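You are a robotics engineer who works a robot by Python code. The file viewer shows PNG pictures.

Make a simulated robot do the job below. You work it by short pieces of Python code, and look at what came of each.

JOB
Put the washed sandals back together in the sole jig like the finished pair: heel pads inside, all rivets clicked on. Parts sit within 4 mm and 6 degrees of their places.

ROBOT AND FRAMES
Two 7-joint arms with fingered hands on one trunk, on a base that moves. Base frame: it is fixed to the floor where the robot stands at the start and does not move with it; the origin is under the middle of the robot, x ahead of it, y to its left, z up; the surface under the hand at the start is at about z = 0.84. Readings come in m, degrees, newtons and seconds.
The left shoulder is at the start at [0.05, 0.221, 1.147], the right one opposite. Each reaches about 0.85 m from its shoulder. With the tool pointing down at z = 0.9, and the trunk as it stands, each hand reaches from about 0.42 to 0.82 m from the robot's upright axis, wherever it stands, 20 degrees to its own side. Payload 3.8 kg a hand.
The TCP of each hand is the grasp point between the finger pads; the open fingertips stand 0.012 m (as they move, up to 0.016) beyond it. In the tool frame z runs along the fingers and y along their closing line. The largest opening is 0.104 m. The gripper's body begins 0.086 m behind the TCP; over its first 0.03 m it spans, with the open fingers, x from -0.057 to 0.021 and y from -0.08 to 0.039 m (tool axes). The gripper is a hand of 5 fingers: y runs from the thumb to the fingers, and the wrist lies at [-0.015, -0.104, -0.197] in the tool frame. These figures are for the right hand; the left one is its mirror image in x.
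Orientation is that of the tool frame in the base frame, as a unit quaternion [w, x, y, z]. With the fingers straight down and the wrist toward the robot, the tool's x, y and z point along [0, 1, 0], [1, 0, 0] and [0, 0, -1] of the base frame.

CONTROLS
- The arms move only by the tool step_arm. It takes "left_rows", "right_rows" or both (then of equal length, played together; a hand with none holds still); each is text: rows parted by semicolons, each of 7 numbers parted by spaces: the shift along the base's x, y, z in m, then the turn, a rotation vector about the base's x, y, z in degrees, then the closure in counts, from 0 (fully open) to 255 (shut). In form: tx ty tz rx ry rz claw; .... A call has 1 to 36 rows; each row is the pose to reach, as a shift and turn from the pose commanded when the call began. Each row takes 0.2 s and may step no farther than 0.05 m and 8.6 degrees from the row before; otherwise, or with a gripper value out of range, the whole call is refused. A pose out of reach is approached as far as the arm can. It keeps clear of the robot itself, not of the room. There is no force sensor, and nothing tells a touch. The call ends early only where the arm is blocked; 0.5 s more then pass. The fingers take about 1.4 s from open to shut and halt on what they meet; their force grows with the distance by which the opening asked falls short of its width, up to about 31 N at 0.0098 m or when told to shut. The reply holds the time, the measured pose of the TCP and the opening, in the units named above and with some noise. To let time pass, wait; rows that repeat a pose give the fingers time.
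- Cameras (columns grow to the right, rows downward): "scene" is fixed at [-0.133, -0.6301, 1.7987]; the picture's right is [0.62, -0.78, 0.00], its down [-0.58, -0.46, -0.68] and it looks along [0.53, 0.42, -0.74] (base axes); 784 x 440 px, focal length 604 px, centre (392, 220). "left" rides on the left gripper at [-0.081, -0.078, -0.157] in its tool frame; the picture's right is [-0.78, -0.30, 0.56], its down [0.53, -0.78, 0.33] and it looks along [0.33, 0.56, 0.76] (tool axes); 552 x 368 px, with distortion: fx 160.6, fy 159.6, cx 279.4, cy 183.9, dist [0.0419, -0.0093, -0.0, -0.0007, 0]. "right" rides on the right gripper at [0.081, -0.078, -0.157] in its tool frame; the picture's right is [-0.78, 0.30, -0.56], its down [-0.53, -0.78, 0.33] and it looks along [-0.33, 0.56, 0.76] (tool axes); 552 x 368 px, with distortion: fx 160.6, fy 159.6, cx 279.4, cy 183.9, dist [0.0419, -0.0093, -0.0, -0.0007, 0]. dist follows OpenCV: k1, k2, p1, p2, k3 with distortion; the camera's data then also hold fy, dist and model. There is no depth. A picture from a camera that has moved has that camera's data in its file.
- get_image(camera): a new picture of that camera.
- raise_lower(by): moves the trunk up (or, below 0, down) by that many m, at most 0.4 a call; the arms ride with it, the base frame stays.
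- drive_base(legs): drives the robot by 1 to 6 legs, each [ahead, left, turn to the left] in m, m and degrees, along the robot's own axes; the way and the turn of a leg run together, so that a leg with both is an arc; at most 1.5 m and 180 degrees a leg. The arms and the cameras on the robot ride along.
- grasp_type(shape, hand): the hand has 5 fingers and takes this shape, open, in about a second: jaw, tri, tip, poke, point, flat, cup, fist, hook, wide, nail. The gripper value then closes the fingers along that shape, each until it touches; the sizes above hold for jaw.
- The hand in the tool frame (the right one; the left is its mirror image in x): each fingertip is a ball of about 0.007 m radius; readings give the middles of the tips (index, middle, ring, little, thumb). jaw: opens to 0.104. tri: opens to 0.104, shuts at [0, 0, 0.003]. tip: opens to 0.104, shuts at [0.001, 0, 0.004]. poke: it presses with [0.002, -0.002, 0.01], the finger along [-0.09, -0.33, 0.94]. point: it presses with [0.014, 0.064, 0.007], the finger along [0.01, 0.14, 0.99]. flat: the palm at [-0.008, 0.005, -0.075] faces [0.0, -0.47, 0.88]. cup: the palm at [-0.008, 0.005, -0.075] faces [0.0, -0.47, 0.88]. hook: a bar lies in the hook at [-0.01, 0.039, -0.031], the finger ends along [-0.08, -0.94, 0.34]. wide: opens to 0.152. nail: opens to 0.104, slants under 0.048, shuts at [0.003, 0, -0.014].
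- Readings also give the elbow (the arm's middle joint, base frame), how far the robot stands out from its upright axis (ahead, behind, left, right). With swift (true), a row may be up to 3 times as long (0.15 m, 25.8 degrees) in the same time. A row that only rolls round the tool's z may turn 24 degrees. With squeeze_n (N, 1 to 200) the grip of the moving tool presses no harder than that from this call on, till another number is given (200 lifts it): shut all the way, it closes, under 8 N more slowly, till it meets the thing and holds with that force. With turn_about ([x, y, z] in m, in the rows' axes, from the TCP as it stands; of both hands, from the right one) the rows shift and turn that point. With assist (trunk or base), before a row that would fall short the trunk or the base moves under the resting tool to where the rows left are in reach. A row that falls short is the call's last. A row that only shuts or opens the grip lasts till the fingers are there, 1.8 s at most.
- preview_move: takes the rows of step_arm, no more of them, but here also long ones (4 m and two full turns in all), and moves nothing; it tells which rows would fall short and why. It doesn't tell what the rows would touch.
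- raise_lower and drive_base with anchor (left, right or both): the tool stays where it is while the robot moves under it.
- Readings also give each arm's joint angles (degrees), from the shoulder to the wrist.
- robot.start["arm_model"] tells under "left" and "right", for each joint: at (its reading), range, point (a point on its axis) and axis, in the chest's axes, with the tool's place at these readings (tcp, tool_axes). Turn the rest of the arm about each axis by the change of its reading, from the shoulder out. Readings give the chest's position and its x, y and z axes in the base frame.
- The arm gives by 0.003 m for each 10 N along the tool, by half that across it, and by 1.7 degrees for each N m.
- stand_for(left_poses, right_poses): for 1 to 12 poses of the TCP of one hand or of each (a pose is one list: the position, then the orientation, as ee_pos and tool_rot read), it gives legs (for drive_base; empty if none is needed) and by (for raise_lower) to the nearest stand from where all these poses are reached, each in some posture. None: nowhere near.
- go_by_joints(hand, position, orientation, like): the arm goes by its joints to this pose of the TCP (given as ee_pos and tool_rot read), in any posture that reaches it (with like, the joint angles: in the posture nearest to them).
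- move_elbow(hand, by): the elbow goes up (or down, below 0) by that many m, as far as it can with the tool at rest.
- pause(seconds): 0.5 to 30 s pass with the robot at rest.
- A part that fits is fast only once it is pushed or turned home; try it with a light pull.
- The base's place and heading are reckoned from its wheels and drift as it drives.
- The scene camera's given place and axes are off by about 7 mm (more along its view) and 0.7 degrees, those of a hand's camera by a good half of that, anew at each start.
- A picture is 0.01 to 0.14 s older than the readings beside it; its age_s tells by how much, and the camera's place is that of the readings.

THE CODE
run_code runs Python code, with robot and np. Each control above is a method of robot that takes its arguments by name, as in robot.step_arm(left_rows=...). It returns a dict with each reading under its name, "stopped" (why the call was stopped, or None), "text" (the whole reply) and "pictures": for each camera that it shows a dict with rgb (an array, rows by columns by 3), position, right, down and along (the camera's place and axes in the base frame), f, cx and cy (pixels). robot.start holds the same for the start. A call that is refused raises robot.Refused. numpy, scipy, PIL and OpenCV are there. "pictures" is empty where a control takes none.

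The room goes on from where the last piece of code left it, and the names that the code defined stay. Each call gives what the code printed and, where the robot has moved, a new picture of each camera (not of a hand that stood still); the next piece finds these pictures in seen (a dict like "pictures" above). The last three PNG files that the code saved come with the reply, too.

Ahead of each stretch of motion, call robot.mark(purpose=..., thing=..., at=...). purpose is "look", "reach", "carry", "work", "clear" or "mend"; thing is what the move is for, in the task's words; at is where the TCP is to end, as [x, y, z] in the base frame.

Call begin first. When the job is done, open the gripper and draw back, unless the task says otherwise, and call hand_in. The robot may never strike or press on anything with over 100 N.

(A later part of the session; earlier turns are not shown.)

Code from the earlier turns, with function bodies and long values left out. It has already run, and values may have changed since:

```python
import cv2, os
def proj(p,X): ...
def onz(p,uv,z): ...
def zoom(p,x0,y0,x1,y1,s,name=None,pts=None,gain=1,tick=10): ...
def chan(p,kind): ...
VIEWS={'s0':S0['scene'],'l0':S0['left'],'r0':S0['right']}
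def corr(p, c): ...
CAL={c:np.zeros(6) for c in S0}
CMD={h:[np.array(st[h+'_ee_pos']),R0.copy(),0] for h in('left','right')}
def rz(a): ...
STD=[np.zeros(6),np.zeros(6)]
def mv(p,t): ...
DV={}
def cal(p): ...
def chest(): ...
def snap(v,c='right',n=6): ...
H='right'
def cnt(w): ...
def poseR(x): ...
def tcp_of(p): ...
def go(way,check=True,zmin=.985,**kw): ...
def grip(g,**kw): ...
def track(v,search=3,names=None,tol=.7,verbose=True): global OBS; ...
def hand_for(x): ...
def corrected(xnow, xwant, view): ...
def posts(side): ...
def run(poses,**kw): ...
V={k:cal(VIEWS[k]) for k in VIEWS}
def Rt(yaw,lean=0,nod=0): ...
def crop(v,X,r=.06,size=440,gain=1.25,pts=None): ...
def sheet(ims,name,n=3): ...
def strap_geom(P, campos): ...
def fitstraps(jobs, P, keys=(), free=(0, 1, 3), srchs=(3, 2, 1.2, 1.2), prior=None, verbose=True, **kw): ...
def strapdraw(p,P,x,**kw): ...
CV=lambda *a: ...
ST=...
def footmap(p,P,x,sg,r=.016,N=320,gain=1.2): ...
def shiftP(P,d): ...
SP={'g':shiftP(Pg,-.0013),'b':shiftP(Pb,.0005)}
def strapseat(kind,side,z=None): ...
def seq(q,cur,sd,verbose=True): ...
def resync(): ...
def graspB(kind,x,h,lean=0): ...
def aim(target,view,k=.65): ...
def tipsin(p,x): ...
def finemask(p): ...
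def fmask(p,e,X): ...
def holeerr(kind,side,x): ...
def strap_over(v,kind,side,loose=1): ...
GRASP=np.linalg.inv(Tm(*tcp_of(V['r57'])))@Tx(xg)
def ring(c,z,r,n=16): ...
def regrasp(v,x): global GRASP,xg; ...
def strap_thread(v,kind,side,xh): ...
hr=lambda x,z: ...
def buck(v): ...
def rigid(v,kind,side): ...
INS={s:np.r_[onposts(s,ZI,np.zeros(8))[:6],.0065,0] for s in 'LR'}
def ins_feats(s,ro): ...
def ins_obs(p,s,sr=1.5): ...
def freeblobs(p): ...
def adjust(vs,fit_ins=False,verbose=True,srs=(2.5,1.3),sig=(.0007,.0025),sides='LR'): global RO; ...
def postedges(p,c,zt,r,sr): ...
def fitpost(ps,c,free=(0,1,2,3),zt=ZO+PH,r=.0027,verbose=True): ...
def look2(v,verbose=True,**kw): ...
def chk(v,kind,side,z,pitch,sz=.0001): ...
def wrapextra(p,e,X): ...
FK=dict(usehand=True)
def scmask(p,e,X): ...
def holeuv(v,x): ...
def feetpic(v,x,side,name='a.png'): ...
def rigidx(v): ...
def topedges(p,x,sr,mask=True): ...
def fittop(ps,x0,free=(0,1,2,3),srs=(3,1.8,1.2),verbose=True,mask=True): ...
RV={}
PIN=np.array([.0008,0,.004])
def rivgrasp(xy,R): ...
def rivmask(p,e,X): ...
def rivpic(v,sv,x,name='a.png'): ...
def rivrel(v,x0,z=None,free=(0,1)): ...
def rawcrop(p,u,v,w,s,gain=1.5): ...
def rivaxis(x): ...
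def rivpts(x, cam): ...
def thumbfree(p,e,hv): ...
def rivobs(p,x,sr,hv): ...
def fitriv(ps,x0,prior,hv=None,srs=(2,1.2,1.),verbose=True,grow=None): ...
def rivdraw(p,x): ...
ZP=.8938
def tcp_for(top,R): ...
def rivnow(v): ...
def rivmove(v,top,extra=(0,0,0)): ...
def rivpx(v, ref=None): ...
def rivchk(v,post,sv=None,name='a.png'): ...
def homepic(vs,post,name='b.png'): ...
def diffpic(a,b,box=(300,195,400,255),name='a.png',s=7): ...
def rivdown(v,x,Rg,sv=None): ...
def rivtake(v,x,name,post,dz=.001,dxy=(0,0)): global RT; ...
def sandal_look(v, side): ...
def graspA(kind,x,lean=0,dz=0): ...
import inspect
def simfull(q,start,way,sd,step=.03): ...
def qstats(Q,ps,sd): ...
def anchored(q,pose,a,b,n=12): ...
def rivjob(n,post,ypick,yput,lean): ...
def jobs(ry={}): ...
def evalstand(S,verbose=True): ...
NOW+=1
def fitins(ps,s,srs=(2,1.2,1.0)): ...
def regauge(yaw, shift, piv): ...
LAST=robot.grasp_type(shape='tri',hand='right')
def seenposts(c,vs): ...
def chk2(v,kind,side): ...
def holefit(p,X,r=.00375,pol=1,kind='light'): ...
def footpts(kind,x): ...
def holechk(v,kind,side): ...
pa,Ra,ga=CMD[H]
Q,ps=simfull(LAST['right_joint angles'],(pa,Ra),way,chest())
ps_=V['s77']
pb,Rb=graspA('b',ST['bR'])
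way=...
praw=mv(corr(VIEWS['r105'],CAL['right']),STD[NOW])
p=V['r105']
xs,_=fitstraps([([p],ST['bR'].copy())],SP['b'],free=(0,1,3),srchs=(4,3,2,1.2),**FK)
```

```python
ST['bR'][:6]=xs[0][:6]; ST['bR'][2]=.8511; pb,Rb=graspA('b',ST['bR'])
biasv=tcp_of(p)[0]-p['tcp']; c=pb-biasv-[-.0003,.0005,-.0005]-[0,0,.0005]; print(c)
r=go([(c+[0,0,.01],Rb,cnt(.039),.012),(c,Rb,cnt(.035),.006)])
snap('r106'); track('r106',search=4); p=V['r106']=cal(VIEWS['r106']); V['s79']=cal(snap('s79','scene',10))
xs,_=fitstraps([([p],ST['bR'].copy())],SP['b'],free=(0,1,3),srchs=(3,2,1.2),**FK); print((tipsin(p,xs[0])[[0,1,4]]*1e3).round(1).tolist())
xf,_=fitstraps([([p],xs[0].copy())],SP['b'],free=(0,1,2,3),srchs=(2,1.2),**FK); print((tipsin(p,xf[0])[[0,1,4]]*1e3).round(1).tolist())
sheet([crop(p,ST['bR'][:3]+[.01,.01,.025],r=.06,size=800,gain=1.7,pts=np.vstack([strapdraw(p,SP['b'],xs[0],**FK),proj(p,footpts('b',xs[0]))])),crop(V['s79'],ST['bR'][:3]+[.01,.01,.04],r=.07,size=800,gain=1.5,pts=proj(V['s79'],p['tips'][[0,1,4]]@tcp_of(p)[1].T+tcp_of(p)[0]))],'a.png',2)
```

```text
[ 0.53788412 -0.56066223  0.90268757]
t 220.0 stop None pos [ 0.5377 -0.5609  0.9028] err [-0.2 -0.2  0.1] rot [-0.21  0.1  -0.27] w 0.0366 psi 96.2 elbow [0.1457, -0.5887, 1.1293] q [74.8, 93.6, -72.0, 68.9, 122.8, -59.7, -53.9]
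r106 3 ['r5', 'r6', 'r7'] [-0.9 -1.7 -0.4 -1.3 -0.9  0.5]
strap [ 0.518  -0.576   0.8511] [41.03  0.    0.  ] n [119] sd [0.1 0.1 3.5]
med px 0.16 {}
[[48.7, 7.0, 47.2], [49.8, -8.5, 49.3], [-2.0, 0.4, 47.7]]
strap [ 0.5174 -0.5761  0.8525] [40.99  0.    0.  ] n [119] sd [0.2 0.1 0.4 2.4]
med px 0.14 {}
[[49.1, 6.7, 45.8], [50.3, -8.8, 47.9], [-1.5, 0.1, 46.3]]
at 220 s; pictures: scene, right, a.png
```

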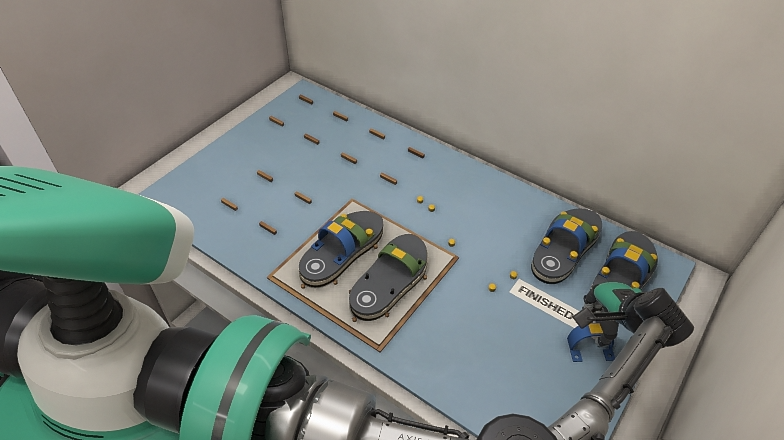

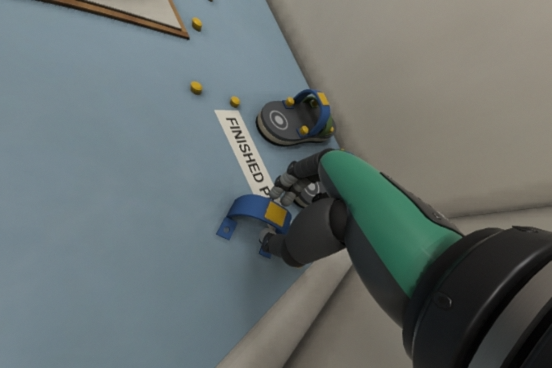

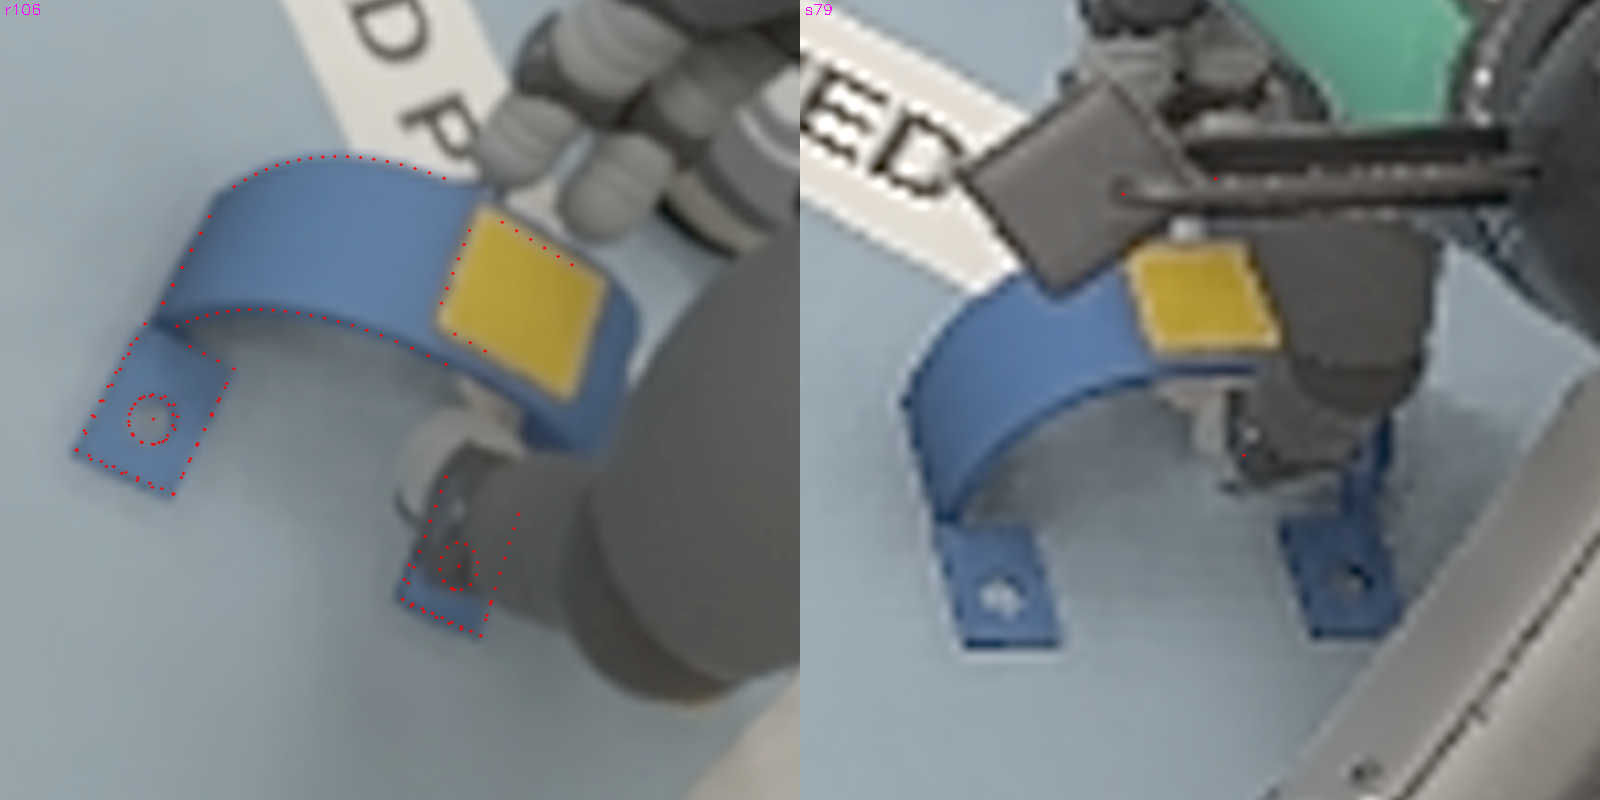

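```python
pa,Ra,_=CMD[H]; d=rz(ST['bR'][3])@[.0016,0,.0006]
r=run([(pa+d,Ra,cnt(.031))]); r=grip(255,squeeze_n=10)
snap('r107'); track('r107',search=4); p=V['r107']=cal(VIEWS['r107']); V['s80']=cal(snap('s80','scene',10)); print((p['tips']*1e3).round(1).tolist())
xs,_=fitstraps([([p],xs[0].copy())],SP['b'],free=(0,1,3),srchs=(3,2,1.2),**FK); print((tipsin(p,xs[0])[[0,1,4]]*1e3).round(1).tolist())
xf,_=fitstraps([([p],xs[0].copy())],SP['b'],free=(0,1,2,3,4,5),srchs=(2,1.2),**FK); print((tipsin(p,xf[0])[[0,1,4]]*1e3).round(1).tolist())
for k in('s79','s80'): fitstraps([([V[k]],ST['bR'].copy())],SP['b'],free=(0,1,3),srchs=(2,1.2),usehand=False)
sheet([crop(p,ST['bR'][:3]+[.01,.01,.025],r=.06,size=800,gain=1.7,pts=np.vstack([strapdraw(p,SP['b'],xs[0],**FK),proj(p,footpts('b',xs[0]))])),crop(V['s80'],ST['bR'][:3]+[.01,.01,.04],r=.07,size=800,gain=1.5,pts=proj(V['s80'],footpts('b',xs[0])))],'a.png',2)
```

```text
t 220.7 stop None pos [ 0.539  -0.5594  0.9043] err [-0.1  0.2  1. ] rot [-0.21  0.1  -0.27] w 0.0319 psi 95.9 elbow [0.145, -0.5868, 1.1283] q [74.8, 93.3, -71.8, 68.7, 122.5, -59.8, -53.6]
t 221.7 stop None pos [ 0.539  -0.5595  0.9044] err [-0.1  0.1  1.1] rot [-0.21  0.1  -0.27] w 0.024 psi 95.9 elbow [0.145, -0.5868, 1.1283] q [74.8, 93.3, -71.8, 68.7, 122.5, -59.8, -53.6]
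r107 4 ['r5', 'r6', 'r7', 'r8'] [-2.4 -0.  -1.1 -4.1 -1.3  7.7]
[[8.9, 19.4, 4.3], [-9.3, 18.8, 3.0], [-25.1, -7.4, -57.6], [-36.0, -7.8, -63.2], [0.1, -17.6, 2.4]]
strap [ 0.5164 -0.5757  0.8511] [41.08  0.    0.  ] n [122] sd [0.1 0.1 3. ]
med px 0.2 {}
[[45.1, 8.3, 47.0], [44.3, -9.9, 48.3], [8.0, 0.0, 49.0]]
strap [ 0.5159 -0.5759  0.8516] [41.33  0.91  1.34] n [122] sd [0.2 0.1 0.4 3.1 3.4 4. ]
med px 0.15 {}
[[44.6, 8.7, 47.4], [43.7, -9.5, 48.9], [7.4, 0.6, 48.7]]
strap [ 0.5185 -0.5765  0.8511] [40.89  0.    0.  ] n [156] sd [0.1 0.1 2.9]
med px 0.09 {}
strap [ 0.5191 -0.5759  0.8511] [41.29  0.    0.  ] n [157] sd [0.1 0.1 4. ]
med px 0.19 {}
at 222 s; pictures: scene, right, a.png
```

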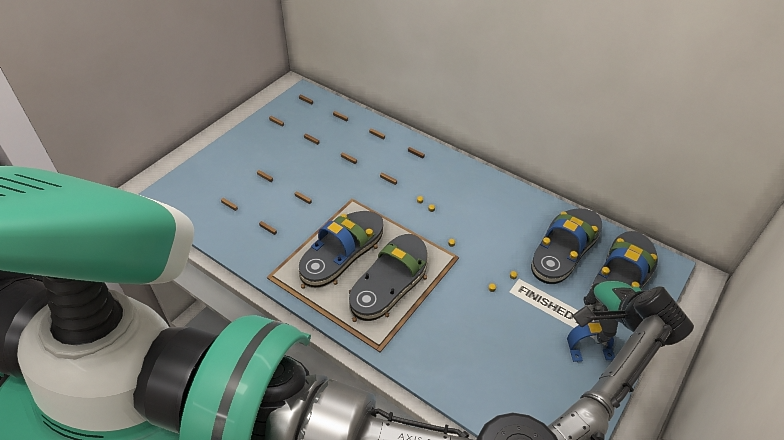

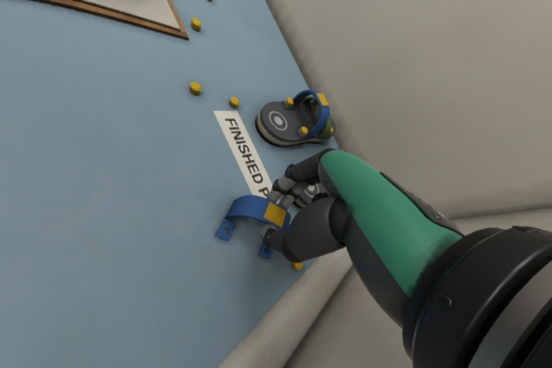

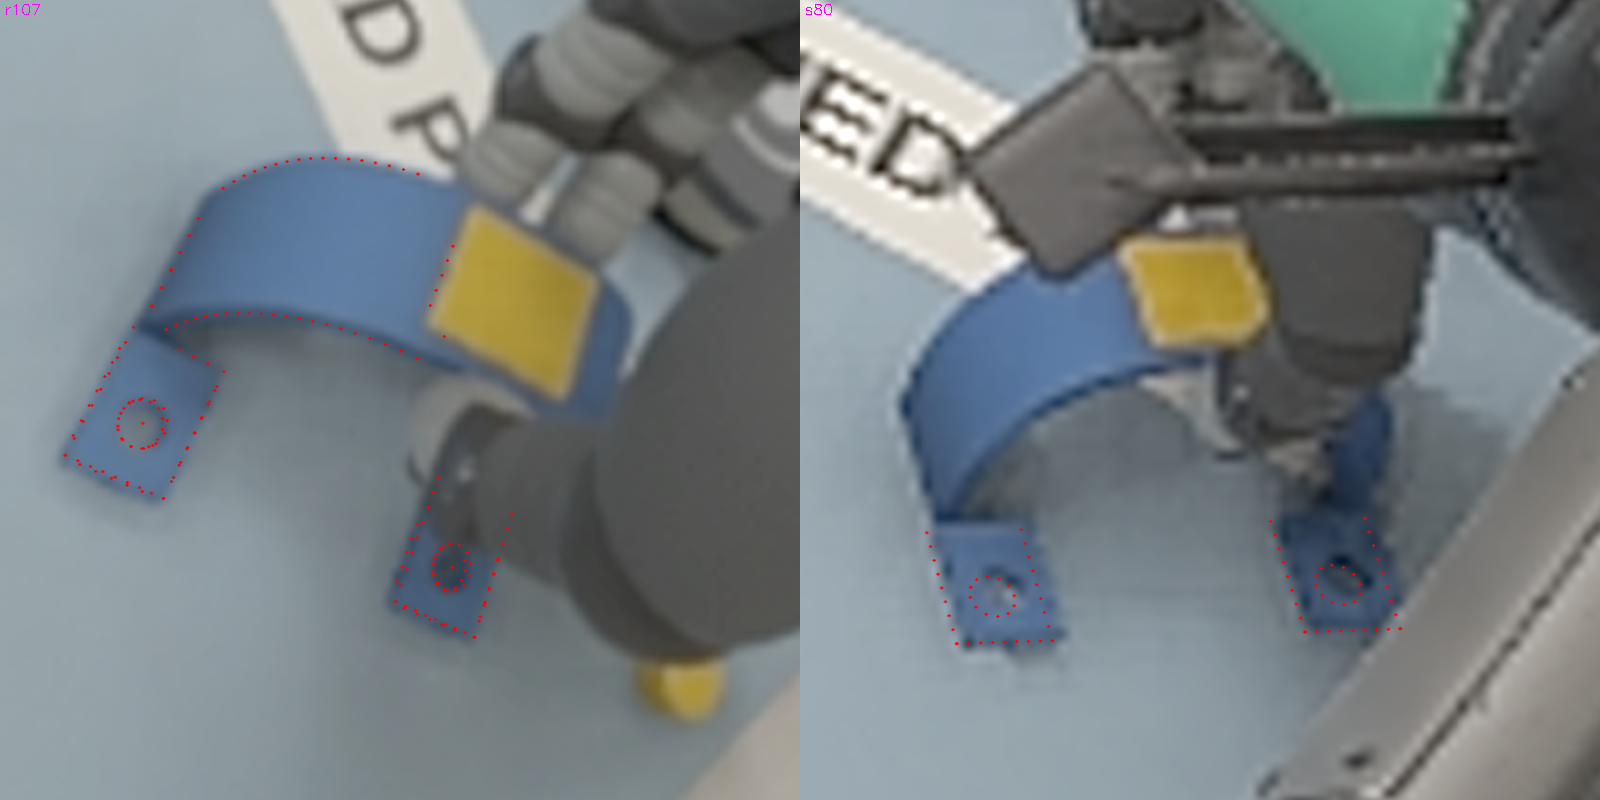

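```python
DV['r107']=DV['r106'].copy(); p=V['r107']=cal(VIEWS['r107'])
x0=xs[0].copy(); x0[2]=.8515
xs,_=fitstraps([([p],x0)],SP['b'],free=(0,1,3),srchs=(3,2,1.2),**FK); print((tipsin(p,xs[0])[[0,1,4]]*1e3).round(1).tolist())
regrasp('r107',xs[0]); b0=buck('r107'); print(b0,GRASP.round(4))
print(fitins([V['s78']],'R')[0][:4]-INS['R'][:4])
xw=strapseat('b','R',ZP+.010); pw,Rw=hand_for(xw); print(pw,np.degrees(xw[3]))
robot.mark(purpose='carry',thing='blue strap of the right sandal',at=np.round(hand_for(strapseat('b','R'))[0],3).tolist())
pa,Ra,_=CMD[H]; pw=pw-[0,.001,0]
way=[(pa+[0,0,.012],Ra,255,.008),(pa+[-.02,.04,.06],Ra,255,.028),(pw+[.0,-.04,.02],Rt(6),255,.035),(pw,Rw,255,.015)]
Q,ps=simfull(LAST['right_joint angles'],(pa,Ra),way,chest()); print(qstats(Q,ps,chest()))
r=go(way)
x0,x=chk2('r108','b','R'); p=V['r108']
V['s81']=cal(snap('s81','scene',10))
sheet([crop(p,x[:3]+[.01,0,.01],r=.06,size=800,gain=1.7,pts=np.vstack([proj(p,footpts('b',x0)),proj(p,np.c_[posts('R')[2:,:2],[ZP]*2])])),crop(V['s81'],x[:3]+[.01,0,.01],r=.06,size=800,gain=1.5,pts=proj(V['s81'],footpts('b',x0)))],'a.png',2)
```

```text
strap [ 0.5194 -0.5746  0.8515] [41.57  0.    0.  ] n [121] sd [0.1 0.1 4.4]
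med px 0.22 {}
[[44.8, 8.6, 47.6], [44.0, -9.6, 49.0], [7.7, 0.4, 49.7]]
[274.75279814 214.19767192] [[ 1.490e-02  9.999e-01 -2.300e-03 -3.000e-04]
 [ 9.999e-01 -1.490e-02 -3.400e-03 -2.510e-02]
 [-3.500e-03 -2.200e-03 -1.000e+00  5.210e-02]
 [ 0.000e+00  0.000e+00  0.000e+00  1.000e+00]]
[ 0.0005681   0.00029289  0.         -0.00402339]
[ 0.40617963 -0.19785909  0.95580225] 2.989667580361504
{'m': np.float64(7.64835707783206), 'j': np.int64(4), 'ez': np.float64(1.0876461044638726), 'ew': np.float64(0.12056171082994616), 'ww': np.float64(0.07654760320588494), 'dmax': np.float64(0.5422420659829653), 'dmin': np.float64(0.2872964671836689), 'q': array([ 72.,  71., -56., 135.,  53., -93.,  75.])}
t 225.5 stop None pos [ 0.4068 -0.1996  0.9564] err [ 0.6 -0.7  0.6] rot [-0.11  0.05 -0.03] w 0.0228 psi 81.3 elbow [0.2261, -0.5322, 1.0949] q [76.7, 72.2, -60.7, 134.6, 54.4, -92.1, 75.4]
r108 rigid [[-0.6, -0.5, 10.8], [-0.7, -0.5, 11.2]] [ 2.84 -0.36  0.02] buckle shift [ 0.07 -0.24] w 0.0228
   fit [[-0.7, -0.4, 10.8], [1.2, -0.2, 11.2]] 4.86
at 226 s; pictures: scene, right, a.png
```

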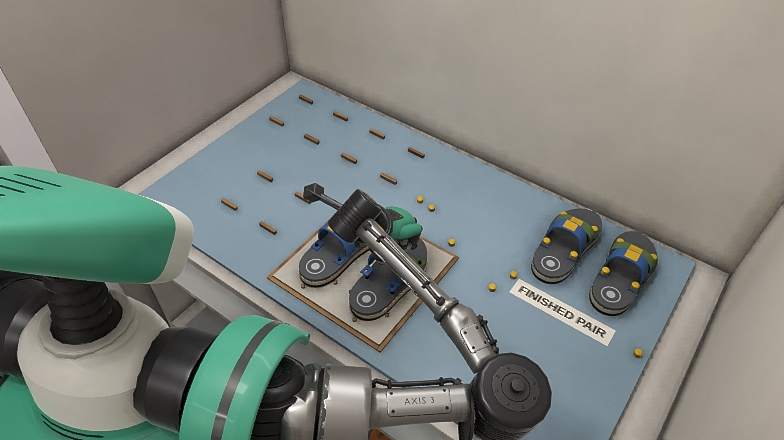

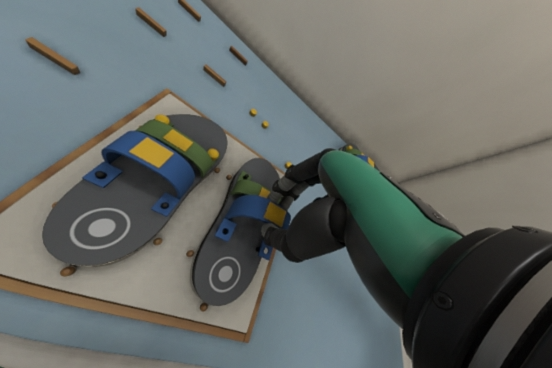

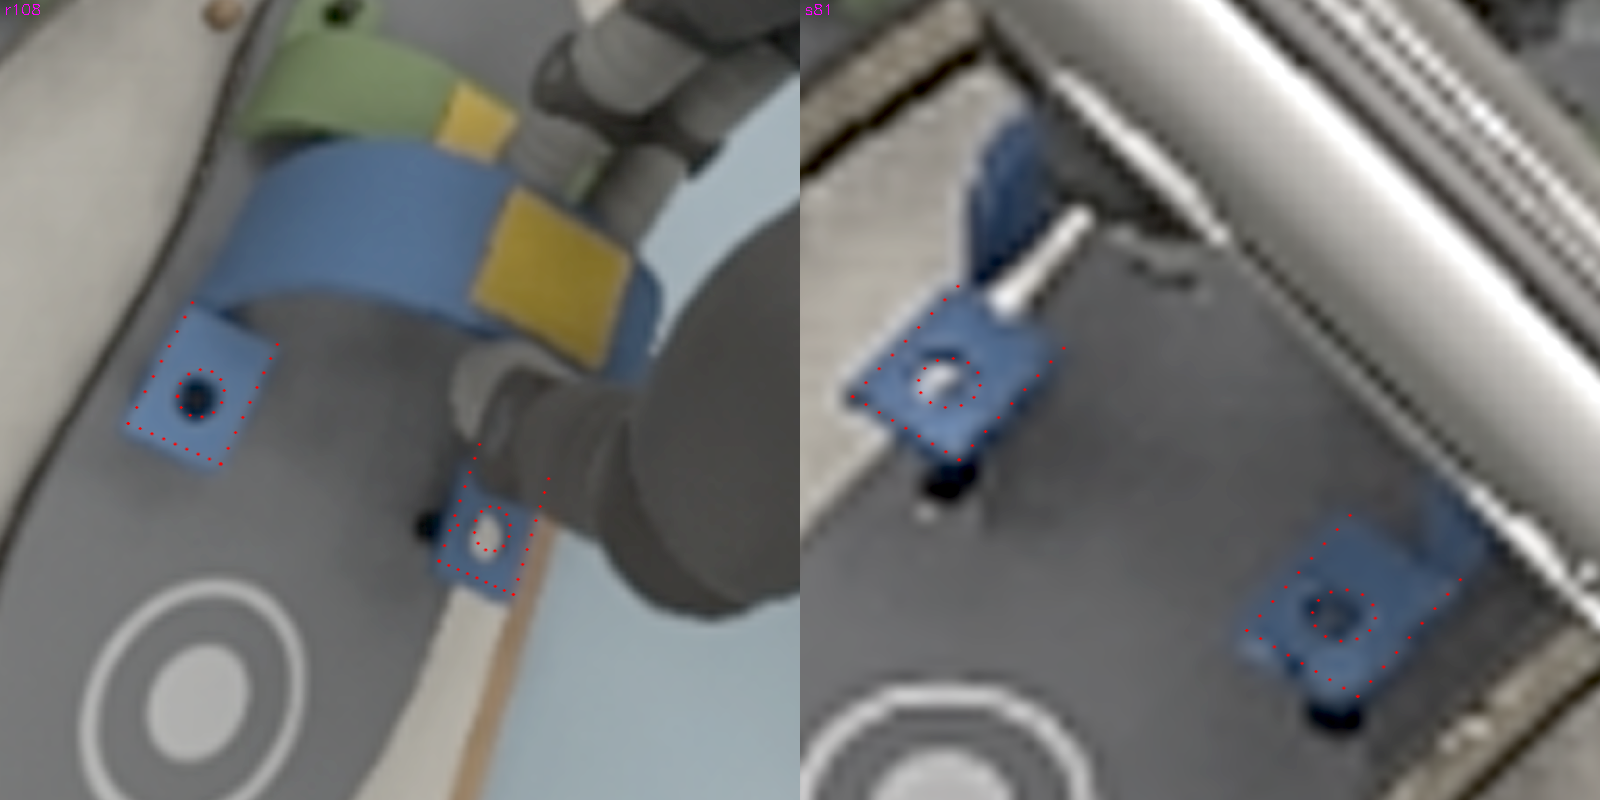

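```python
print(LAST['t'],LAST['right_ee_pos'],CMD[H][0].round(4),CMD[H][2],LAST['right_grip_width'])
p=V['r108']; ps_=V['s81']; x0=rigidx('r108')
def holefit2(p,X,pol,kind='light',r=.00375):
    try: return holefit(p,X,r=r,pol=pol,kind=kind)
    except Exception as e: return None
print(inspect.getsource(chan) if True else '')
```

```text
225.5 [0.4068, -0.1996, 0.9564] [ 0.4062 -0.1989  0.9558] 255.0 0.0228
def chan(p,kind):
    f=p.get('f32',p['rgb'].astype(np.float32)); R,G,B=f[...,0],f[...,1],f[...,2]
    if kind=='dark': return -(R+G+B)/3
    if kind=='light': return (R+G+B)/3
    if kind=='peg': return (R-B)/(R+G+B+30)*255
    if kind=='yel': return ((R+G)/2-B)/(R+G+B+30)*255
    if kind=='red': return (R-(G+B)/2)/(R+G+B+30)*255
at 226 s; pictures: none, as the robot has not moved
```

```python
_chan=chan
def chan(p,kind):
    if kind=='blue':
        f=p.get('f32',p['rgb'].astype(np.float32)); return (f[...,2]-f[...,0])/(f.sum(2)+30)*255
    return _chan(p,kind)
SB=np.array([.0006,.0003,0]); psb=dict(ps_); psb['position']=ps_['position']-SB
def rays(cams,Xs):
    A=np.zeros((3,3)); b=np.zeros(3)
    for c,X in zip(cams,Xs):
        d=X-c['position']; d/=np.linalg.norm(d); M=np.eye(3)-np.outer(d,d); A+=M; b+=M@X
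    return np.linalg.solve(A,b)
for s,i in((1,2),(-1,3)):
    Xh=poseR(x0)@[0,s*.0295,.002]+x0[:3]; out=[]
    for cam in(p,psb):
        for kind,pol in(('blue',1),('light',1),('light',-1)):
            h=holefit2(cam,Xh,pol,kind)
            if h is not None and h[2]>12: print(s,cam['name'],kind,pol,((h[0]-Xh)[:2]*1e3).round(2),round(h[1]*1e3,2),h[2],round(h[3],2))
print()
pr=np.array([.003,.003,.003,.05,.05,.05])
def scm(pp,e,X): return np.ones(len(X),bool) if pp['name']=='right' else (e[:,1]-e[:,0]*.87>-72)
xb,_=fitstraps([([p,psb],x0.copy())],SP['b'],free=(0,1,2,3,4,5),prior=pr,srchs=(2,1.2,1.2),extra=scm,**FK); print((holeerr('b','R',xb[0])*1e3).round(1).tolist())
ims=[]
for cam in(p,psb):
    for s in(1,-1):
        Xh=poseR(x0)@[0,s*.0295,.002]+x0[:3]; ims.append(crop(cam,Xh,r=.016,size=600,gain=1.8,pts=proj(cam,footpts('b',x0))))
sheet(ims,'a.png',2)
```

```text
1 right blue 1 [0.87 0.91] 3.12 17 0.17
1 right light 1 [-1.15  0.11] 3.35 28 0.06
1 scene blue 1 [-1.17  1.1 ] 2.3 28 0.13
1 scene light 1 [ 0.88 -1.67] 2.2 23 0.47
1 scene light -1 [-1.17  1.53] 1.86 28 0.13
-1 right blue 1 [-1.98  0.6 ] 3.72 28 0.07
-1 right light -1 [-2.03  0.53] 3.02 28 0.17
-1 scene blue 1 [-1.78  0.74] 1.37 28 0.07
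-1 scene light 1 [-1.55  0.8 ] 3.46 28 0.07

strap [ 0.3785 -0.1991  0.9059] [2.68 0.55 2.6 ] n [129, 102] sd [0.1 0.1 0.2 2.6 3.  3.5]
med px 0.25 {}
[[-2.2, 0.1, 12.7], [-2.6, 0.1, 12.1]]
at 226 s; pictures: a.png
```

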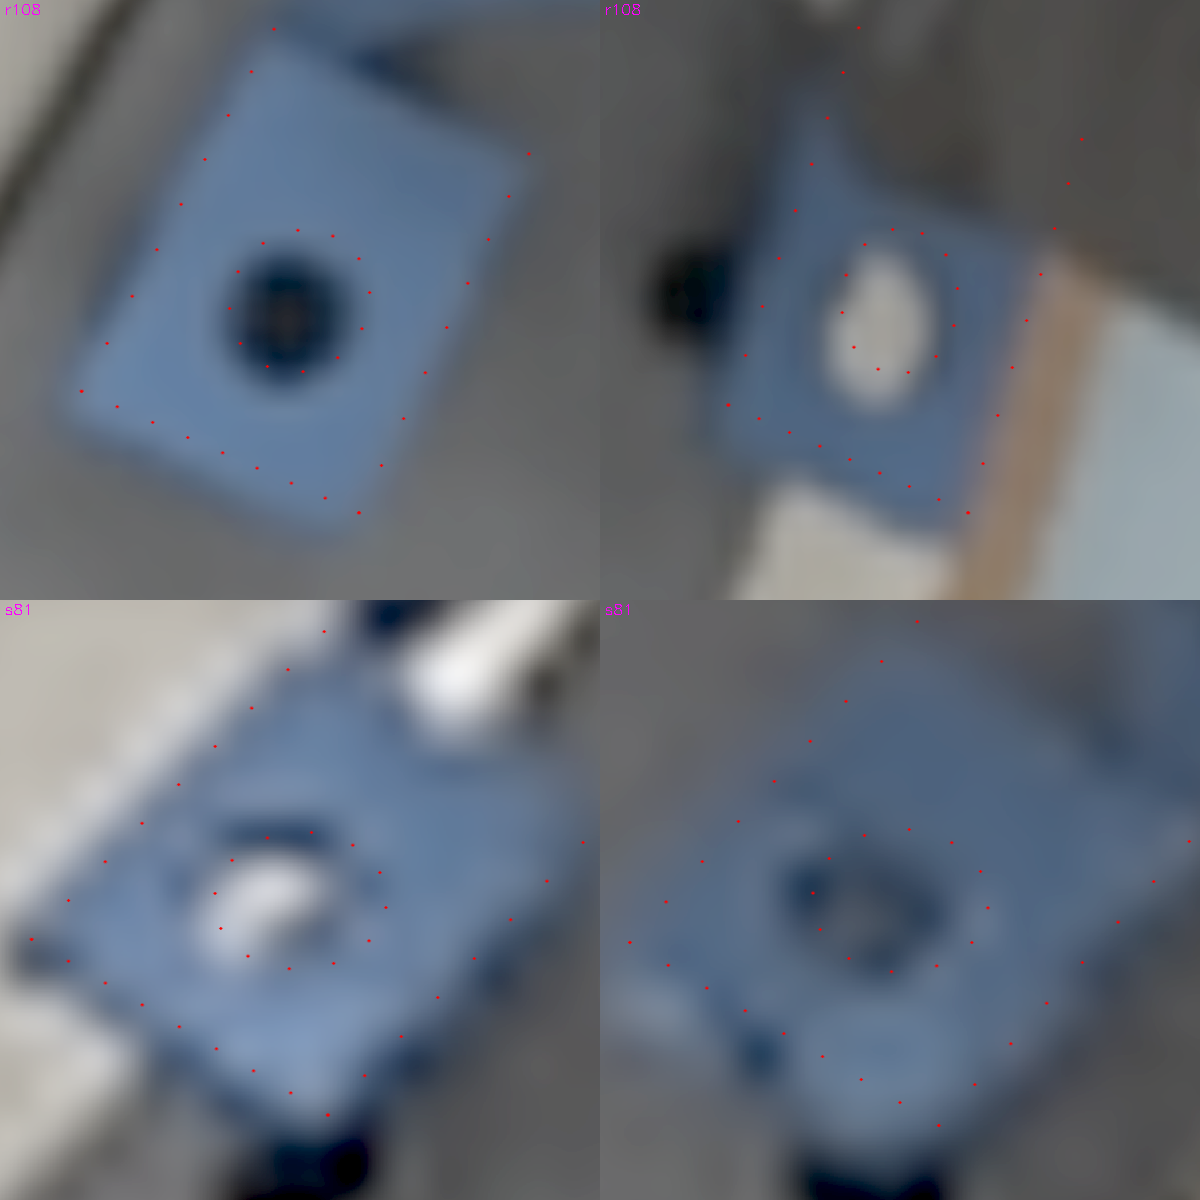

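```python
xh=xb[0].copy(); xh[2]-=.0004; xh[0]+=.0001; xh[1]-=.0001; xh[5]=np.radians(2.0); xh[4]=np.radians(.35); regrasp('r108',xh); b0=buck('r108')
xw=strapseat('b','R',ZP+.0018); xw[5]=np.radians(.5); p1,R1=corrected(xh,xw,V['r108'])
r=go([(p1,R1,255)],vmax=.005)
def bluechk(v,sv):
    p=look2(v,verbose=False); x0=rigidx(v); print(v,'rigid',(holeerr('b','R',x0)*1e3).round(1).tolist(),np.degrees(x0[3:]).round(2),'buckle shift',(buck(v)-b0).round(2),'w',LAST['right_grip_width'])
    V[sv]=cal(snap(sv,'scene',10)); q=dict(V[sv]); q['position']=q['position']-SB
    xb,_=fitstraps([([p,q],x0.copy())],SP['b'],free=(0,1,2,3,4,5),prior=pr,srchs=(2,1.2,1.2),extra=scm,verbose=False,**FK); print('   fit',(holeerr('b','R',xb[0])*1e3).round(1).tolist(),np.degrees(xb[0][3:]).round(2))
    ims=[]
    for cam in(p,q):
        for s,c in zip((1,-1),posts('R')[2:]):
            Xh=poseR(x0)@[0,s*.0295,.002]+x0[:3]; ims.append(crop(cam,Xh,r=.016,size=600,gain=1.8,pts=np.vstack([proj(cam,footpts('b',x0)),proj(cam,ring(c,ZP,.003,6))])))
    sheet(ims,'a.png',2); return x0,xb[0]
x0,x=bluechk('r109','s82')
```

```text
t 226.6 stop None pos [ 0.4074 -0.1986  0.948 ] err [ 0.3 -0.1  1.4] rot [-0.13 -0.06  0.06] w 0.0228 psi 81.7 elbow [0.2258, -0.5323, 1.0882] q [75.3, 72.2, -61.9, 135.5, 50.8, -91.1, 76.3]
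r109 rigid [[-0.4, 1.1, 1.6], [-0.4, 1.1, 1.7]] [ 2.98 -0.14  0.38] buckle shift [ 0.   -0.04] w 0.0228
   fit [[-0.5, 1.0, 1.9], [0.4, 1.1, 1.6]] [3.86 0.3  0.92]
at 227 s; pictures: scene, right, a.png
```

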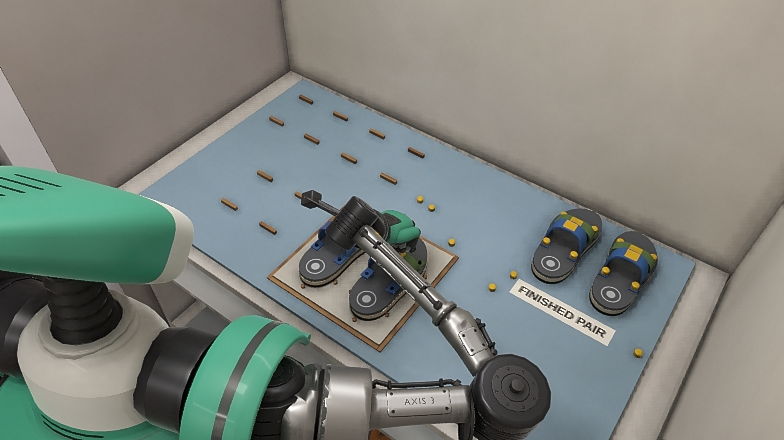

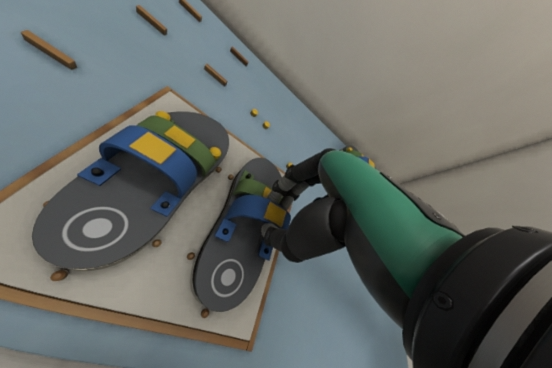

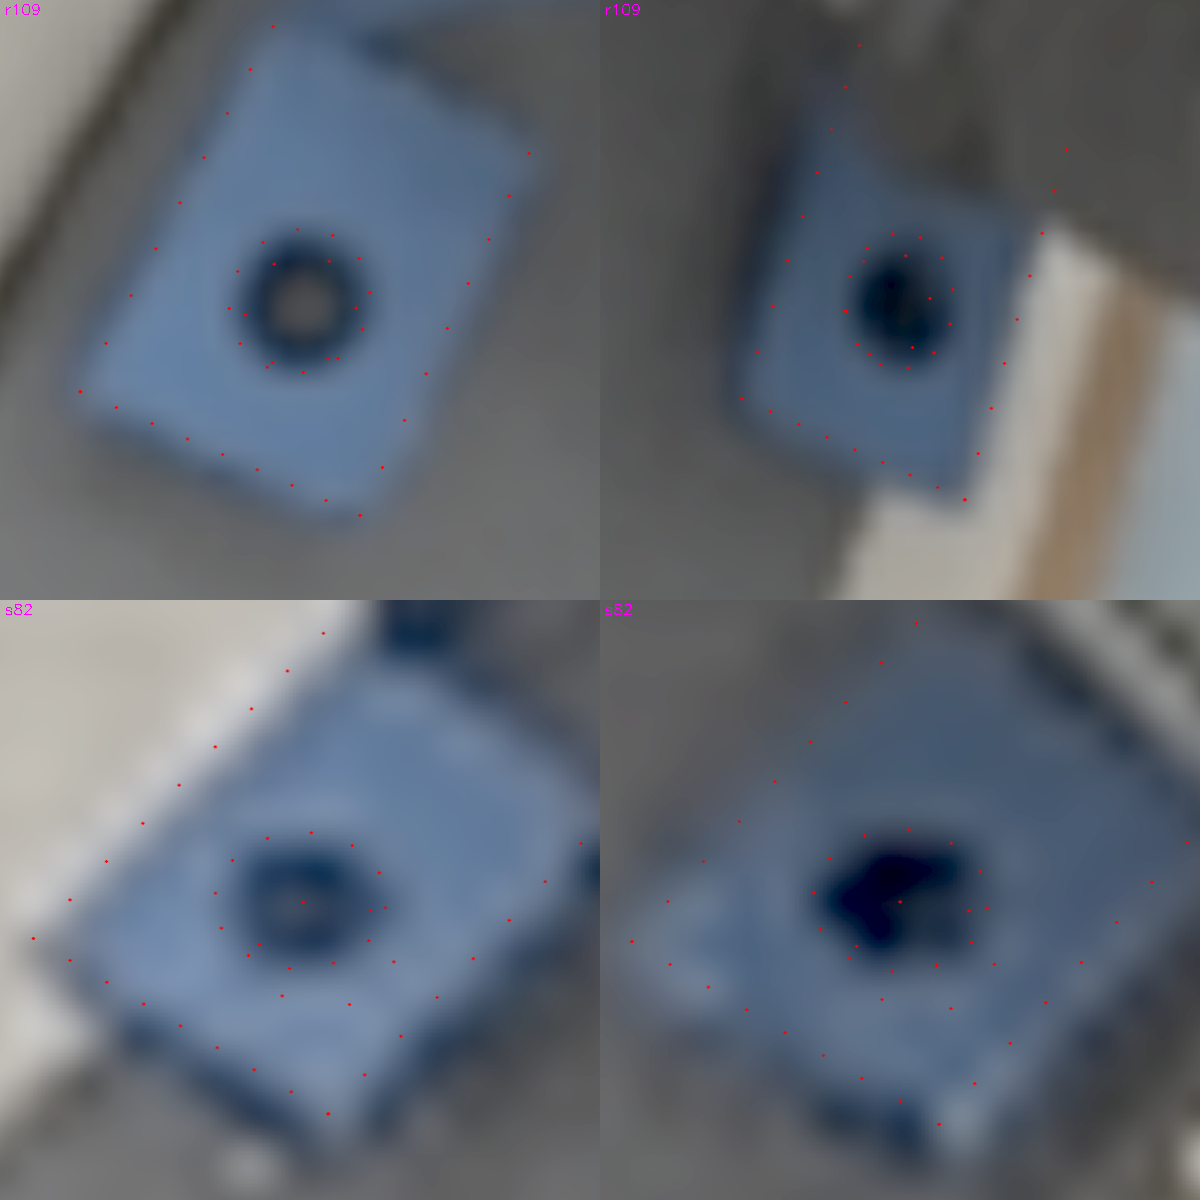

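```python
pa,Ra,_=CMD[H]
r=run([(pa+[.0004,-.0009,-.0013],Ra,255)])
x0,x=bluechk('r110','s83')
```

```text
t 227.1 stop None pos [ 0.4085 -0.1984  0.9449] err [ 1.   1.  -0.4] rot [-0.13 -0.06  0.06] w 0.022 psi 81.9 elbow [0.2291, -0.5314, 1.0921] q [75.1, 72.5, -62.0, 135.5, 50.7, -90.8, 76.2]
r110 rigid [[-0.0, 0.3, 0.6], [-0.1, 0.3, 0.7]] [ 2.96 -0.09  0.42] buckle shift [-0.11 -0.03] w 0.022
   fit [[0.5, 0.2, 0.2], [0.7, 0.2, 0.3]] [ 3.24 -0.09  0.62]
at 227 s; pictures: scene, a.png
```

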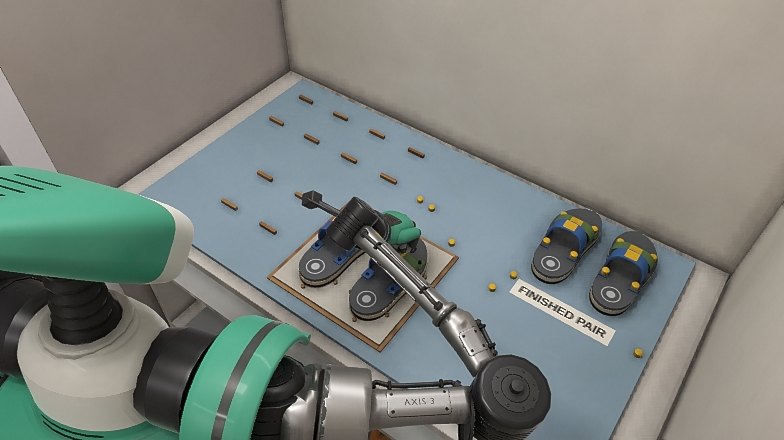

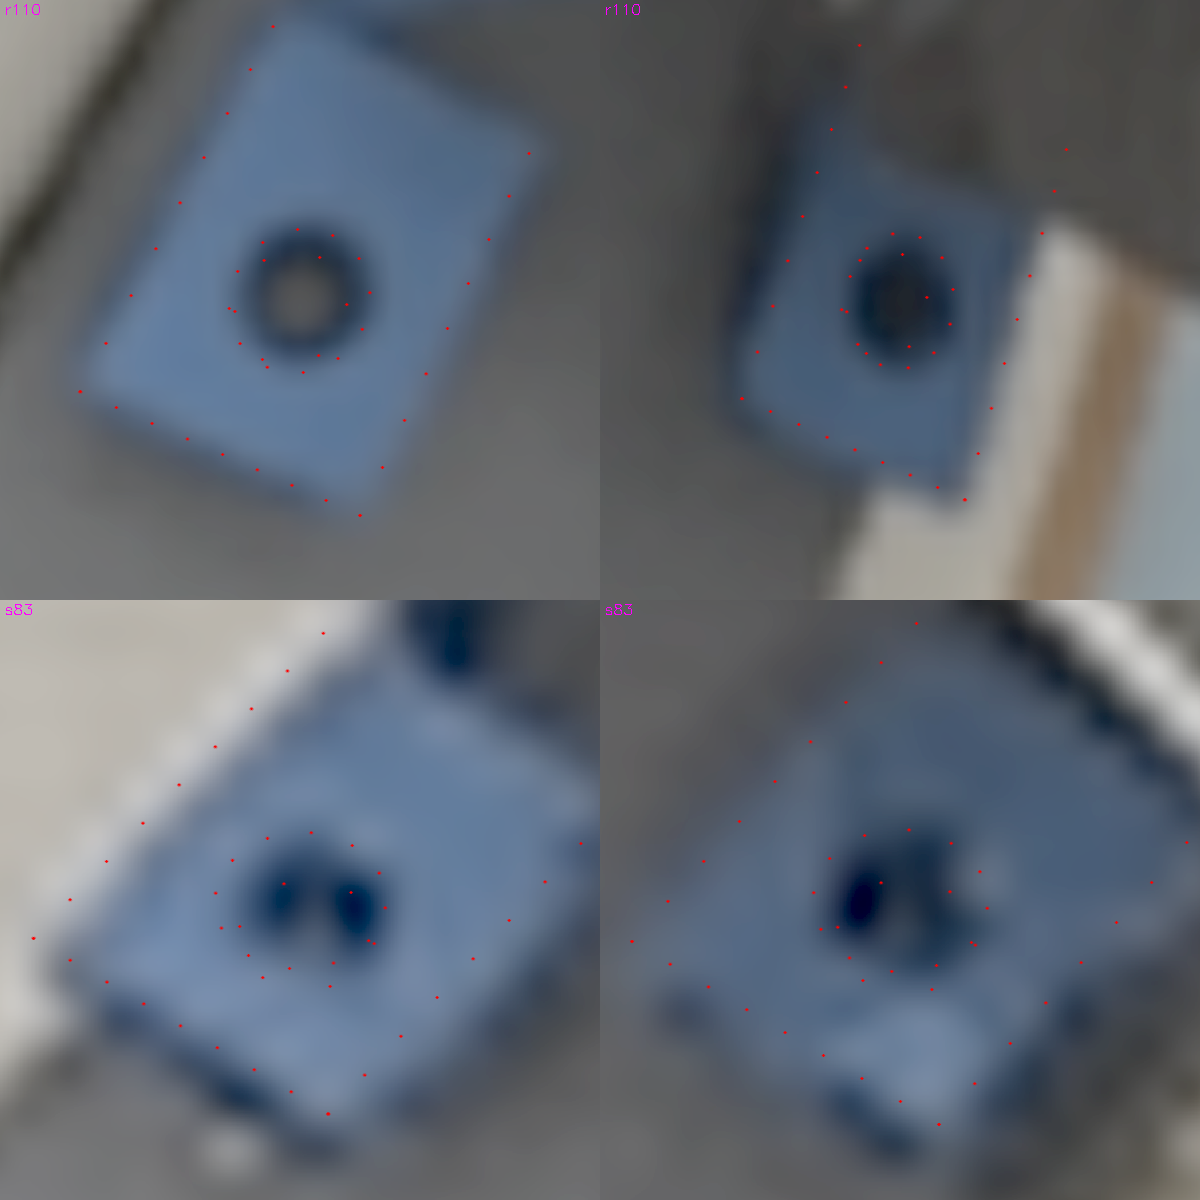

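```python
pa,Ra,_=CMD[H]
r=run([(pa+[-.0002,0,-.0015],Ra,255),(pa+[-.0002,0,-.004],Ra,255)])
x0,x=bluechk('r111','s84')
```

```text
t 227.8 stop None pos [ 0.4072 -0.1992  0.9412] err [-0.1  0.2 -0.1] rot [-0.13 -0.06  0.06] w 0.022 psi 82.0 elbow [0.2261, -0.5342, 1.0931] q [74.7, 72.7, -62.2, 135.7, 50.2, -90.4, 76.5]
r111 rigid [[-0.3, -0.6, -3.2], [-0.3, -0.6, -3.0]] [ 2.96 -0.14  0.4 ] buckle shift [-0.15 -0.04] w 0.022
   fit [[0.4, -0.7, -3.4], [0.5, -0.6, -3.2]] [ 3.07 -0.21  0.35]
at 228 s; pictures: scene, right, a.png
```

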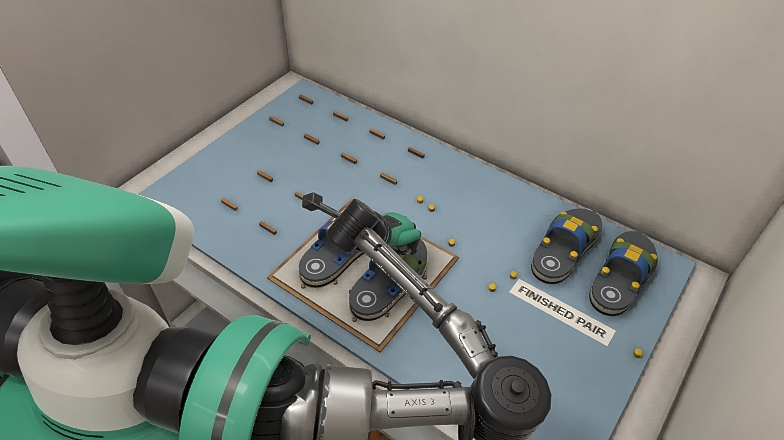

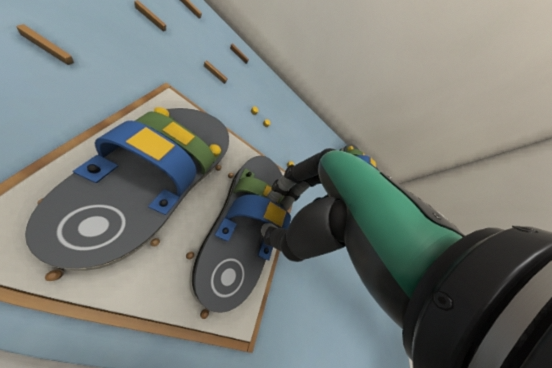

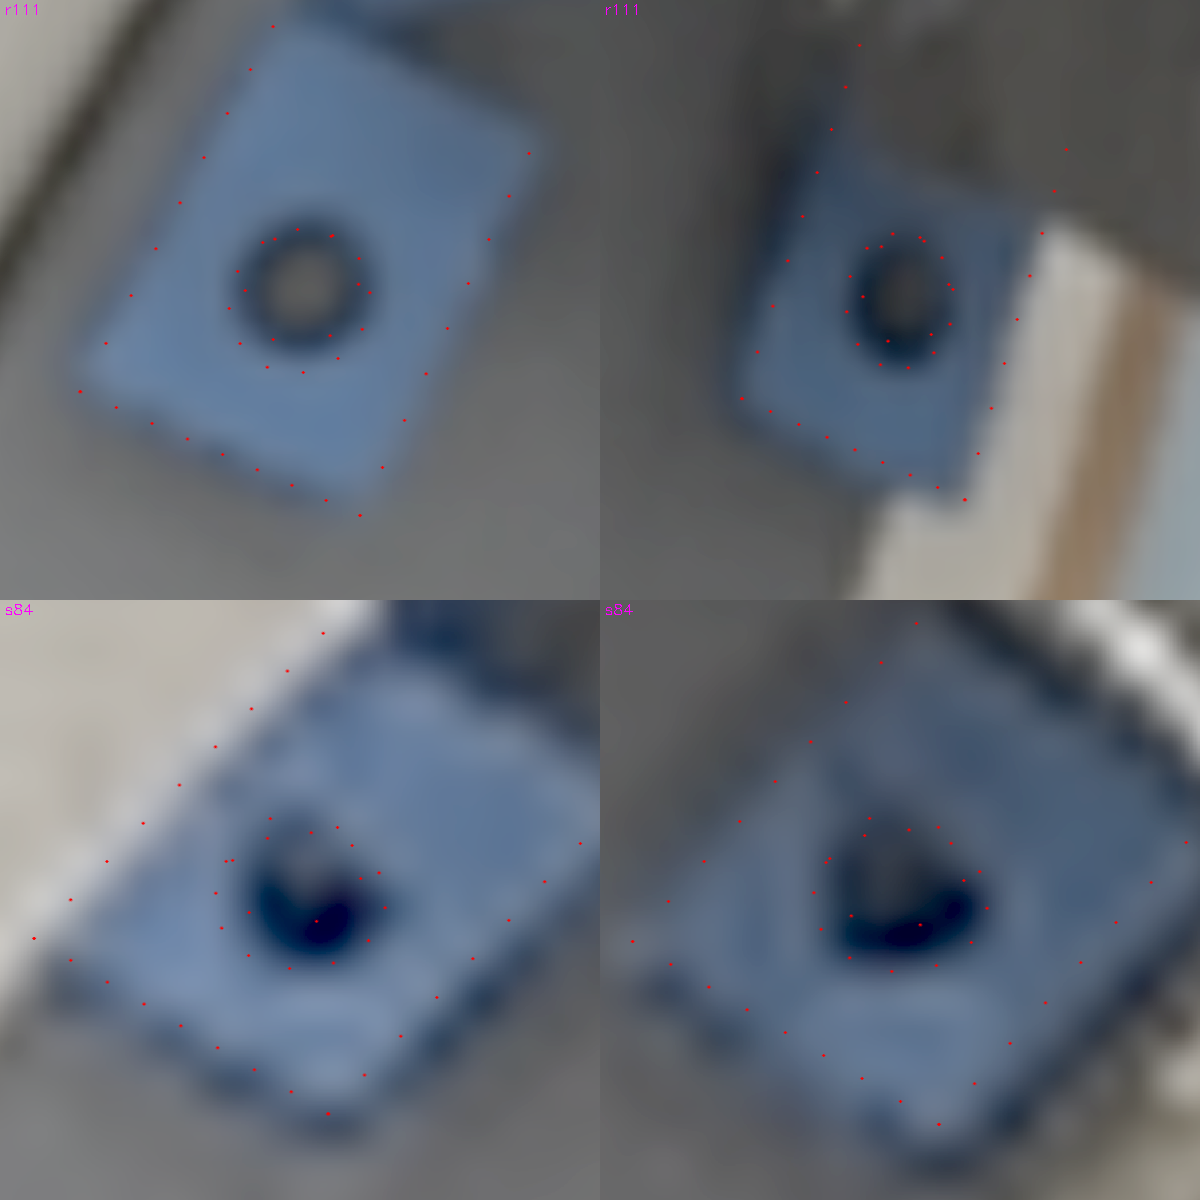

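```python
pa,Ra,_=CMD[H]
r=run([(pa+[0,.0002,-.003],Ra,255),(pa+[0,.0003,-.0057],Ra,255)])
x0,x=bluechk('r112','s85')
e=holeerr('b','R',x0)[:,2].mean(); assert -.0105<e<-.0072,e
pa,Ra,_=CMD[H]
robot.mark(purpose='clear',thing='blue strap of the right sandal',at=np.round(pa+[0,0,.03],3).tolist())
r=run([(pa,Ra,cnt(.034)),(pa,Ra,cnt(.04)),(pa,Ra,cnt(.04))])
p=look2('r113'); V['s86']=cal(snap('s86','scene',10)); print((p['tips']*1e3).round(1).tolist(),PIN,{k:v.round(4).tolist() for k,v in RV.items()})
sheet([rawcrop(p,255,225,45,8,1.9),crop(V['s86'],x0[:3],r=.06,size=720,gain=1.5)],'b.png',2)
```

```text
t 228.5 stop None pos [ 0.4076 -0.1992  0.936 ] err [ 0.3 -0.1  0.4] rot [-0.21 -0.15 -0.02] w 0.0217 psi 82.1 elbow [0.2243, -0.5345, 1.0935] q [74.0, 72.7, -62.6, 135.8, 49.2, -89.9, 76.9]
r112 rigid [[-0.6, -0.1, -8.1], [-0.7, -0.1, -8.0]] [ 2.92 -0.13  0.33] buckle shift [ 0.26 -0.  ] w 0.0217
   fit [[0.1, 0.1, -7.2], [0.1, 0.1, -7.5]] [ 2.99  0.3  -0.19]
t 230.4 stop None pos [ 0.406  -0.1988  0.936 ] err [-1.3  0.3  0.4] rot [-0.29 -0.07  0.06] w 0.0403 psi 82.1 elbow [0.225, -0.5344, 1.0888] q [73.9, 72.6, -62.7, 135.8, 49.1, -89.9, 77.0]
r113 [146, 134] ['pL_FR', 'pL_RR', 'pL_H', 'pR_FL', 'pR_RL', 'pR_H', 'r3', 'r4'] [-1.8 -0.6 -1.7 -0.9  1.9  1.1] tcp [ 0.4055 -0.1973  0.9357] fk [ 0.406  -0.1988  0.936 ]
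med 0.093  [-0.0392  0.    ]
[[9.7, 27.1, 3.6], [-8.9, 27.0, 2.9], [-24.8, -7.6, -55.6], [-35.9, -8.6, -61.8], [-0.6, -27.8, 2.8]] [0.0008 0.     0.004 ] {'r4': [0.6242, -0.143, 0.8606, 0.0067], 'r3': [0.6294, -0.1085, 0.8599, 0.0065], 'r5': [0.5727, -0.2327, 0.8593, 0.0064], 'r2': [0.7721, -0.1307, 0.8593, 0.0068], 'r1': [0.5389, 0.1485, 0.8593, 0.0066], 'r6': [0.5828, -0.3748, 0.8578, 0.0067], 'r7': [0.5296, -0.3577, 0.8584, 0.0062], 'r8': [0.5711, -0.6365, 0.86, 0.0064]}
at 230 s; pictures: scene, right, a.png, b.png
```

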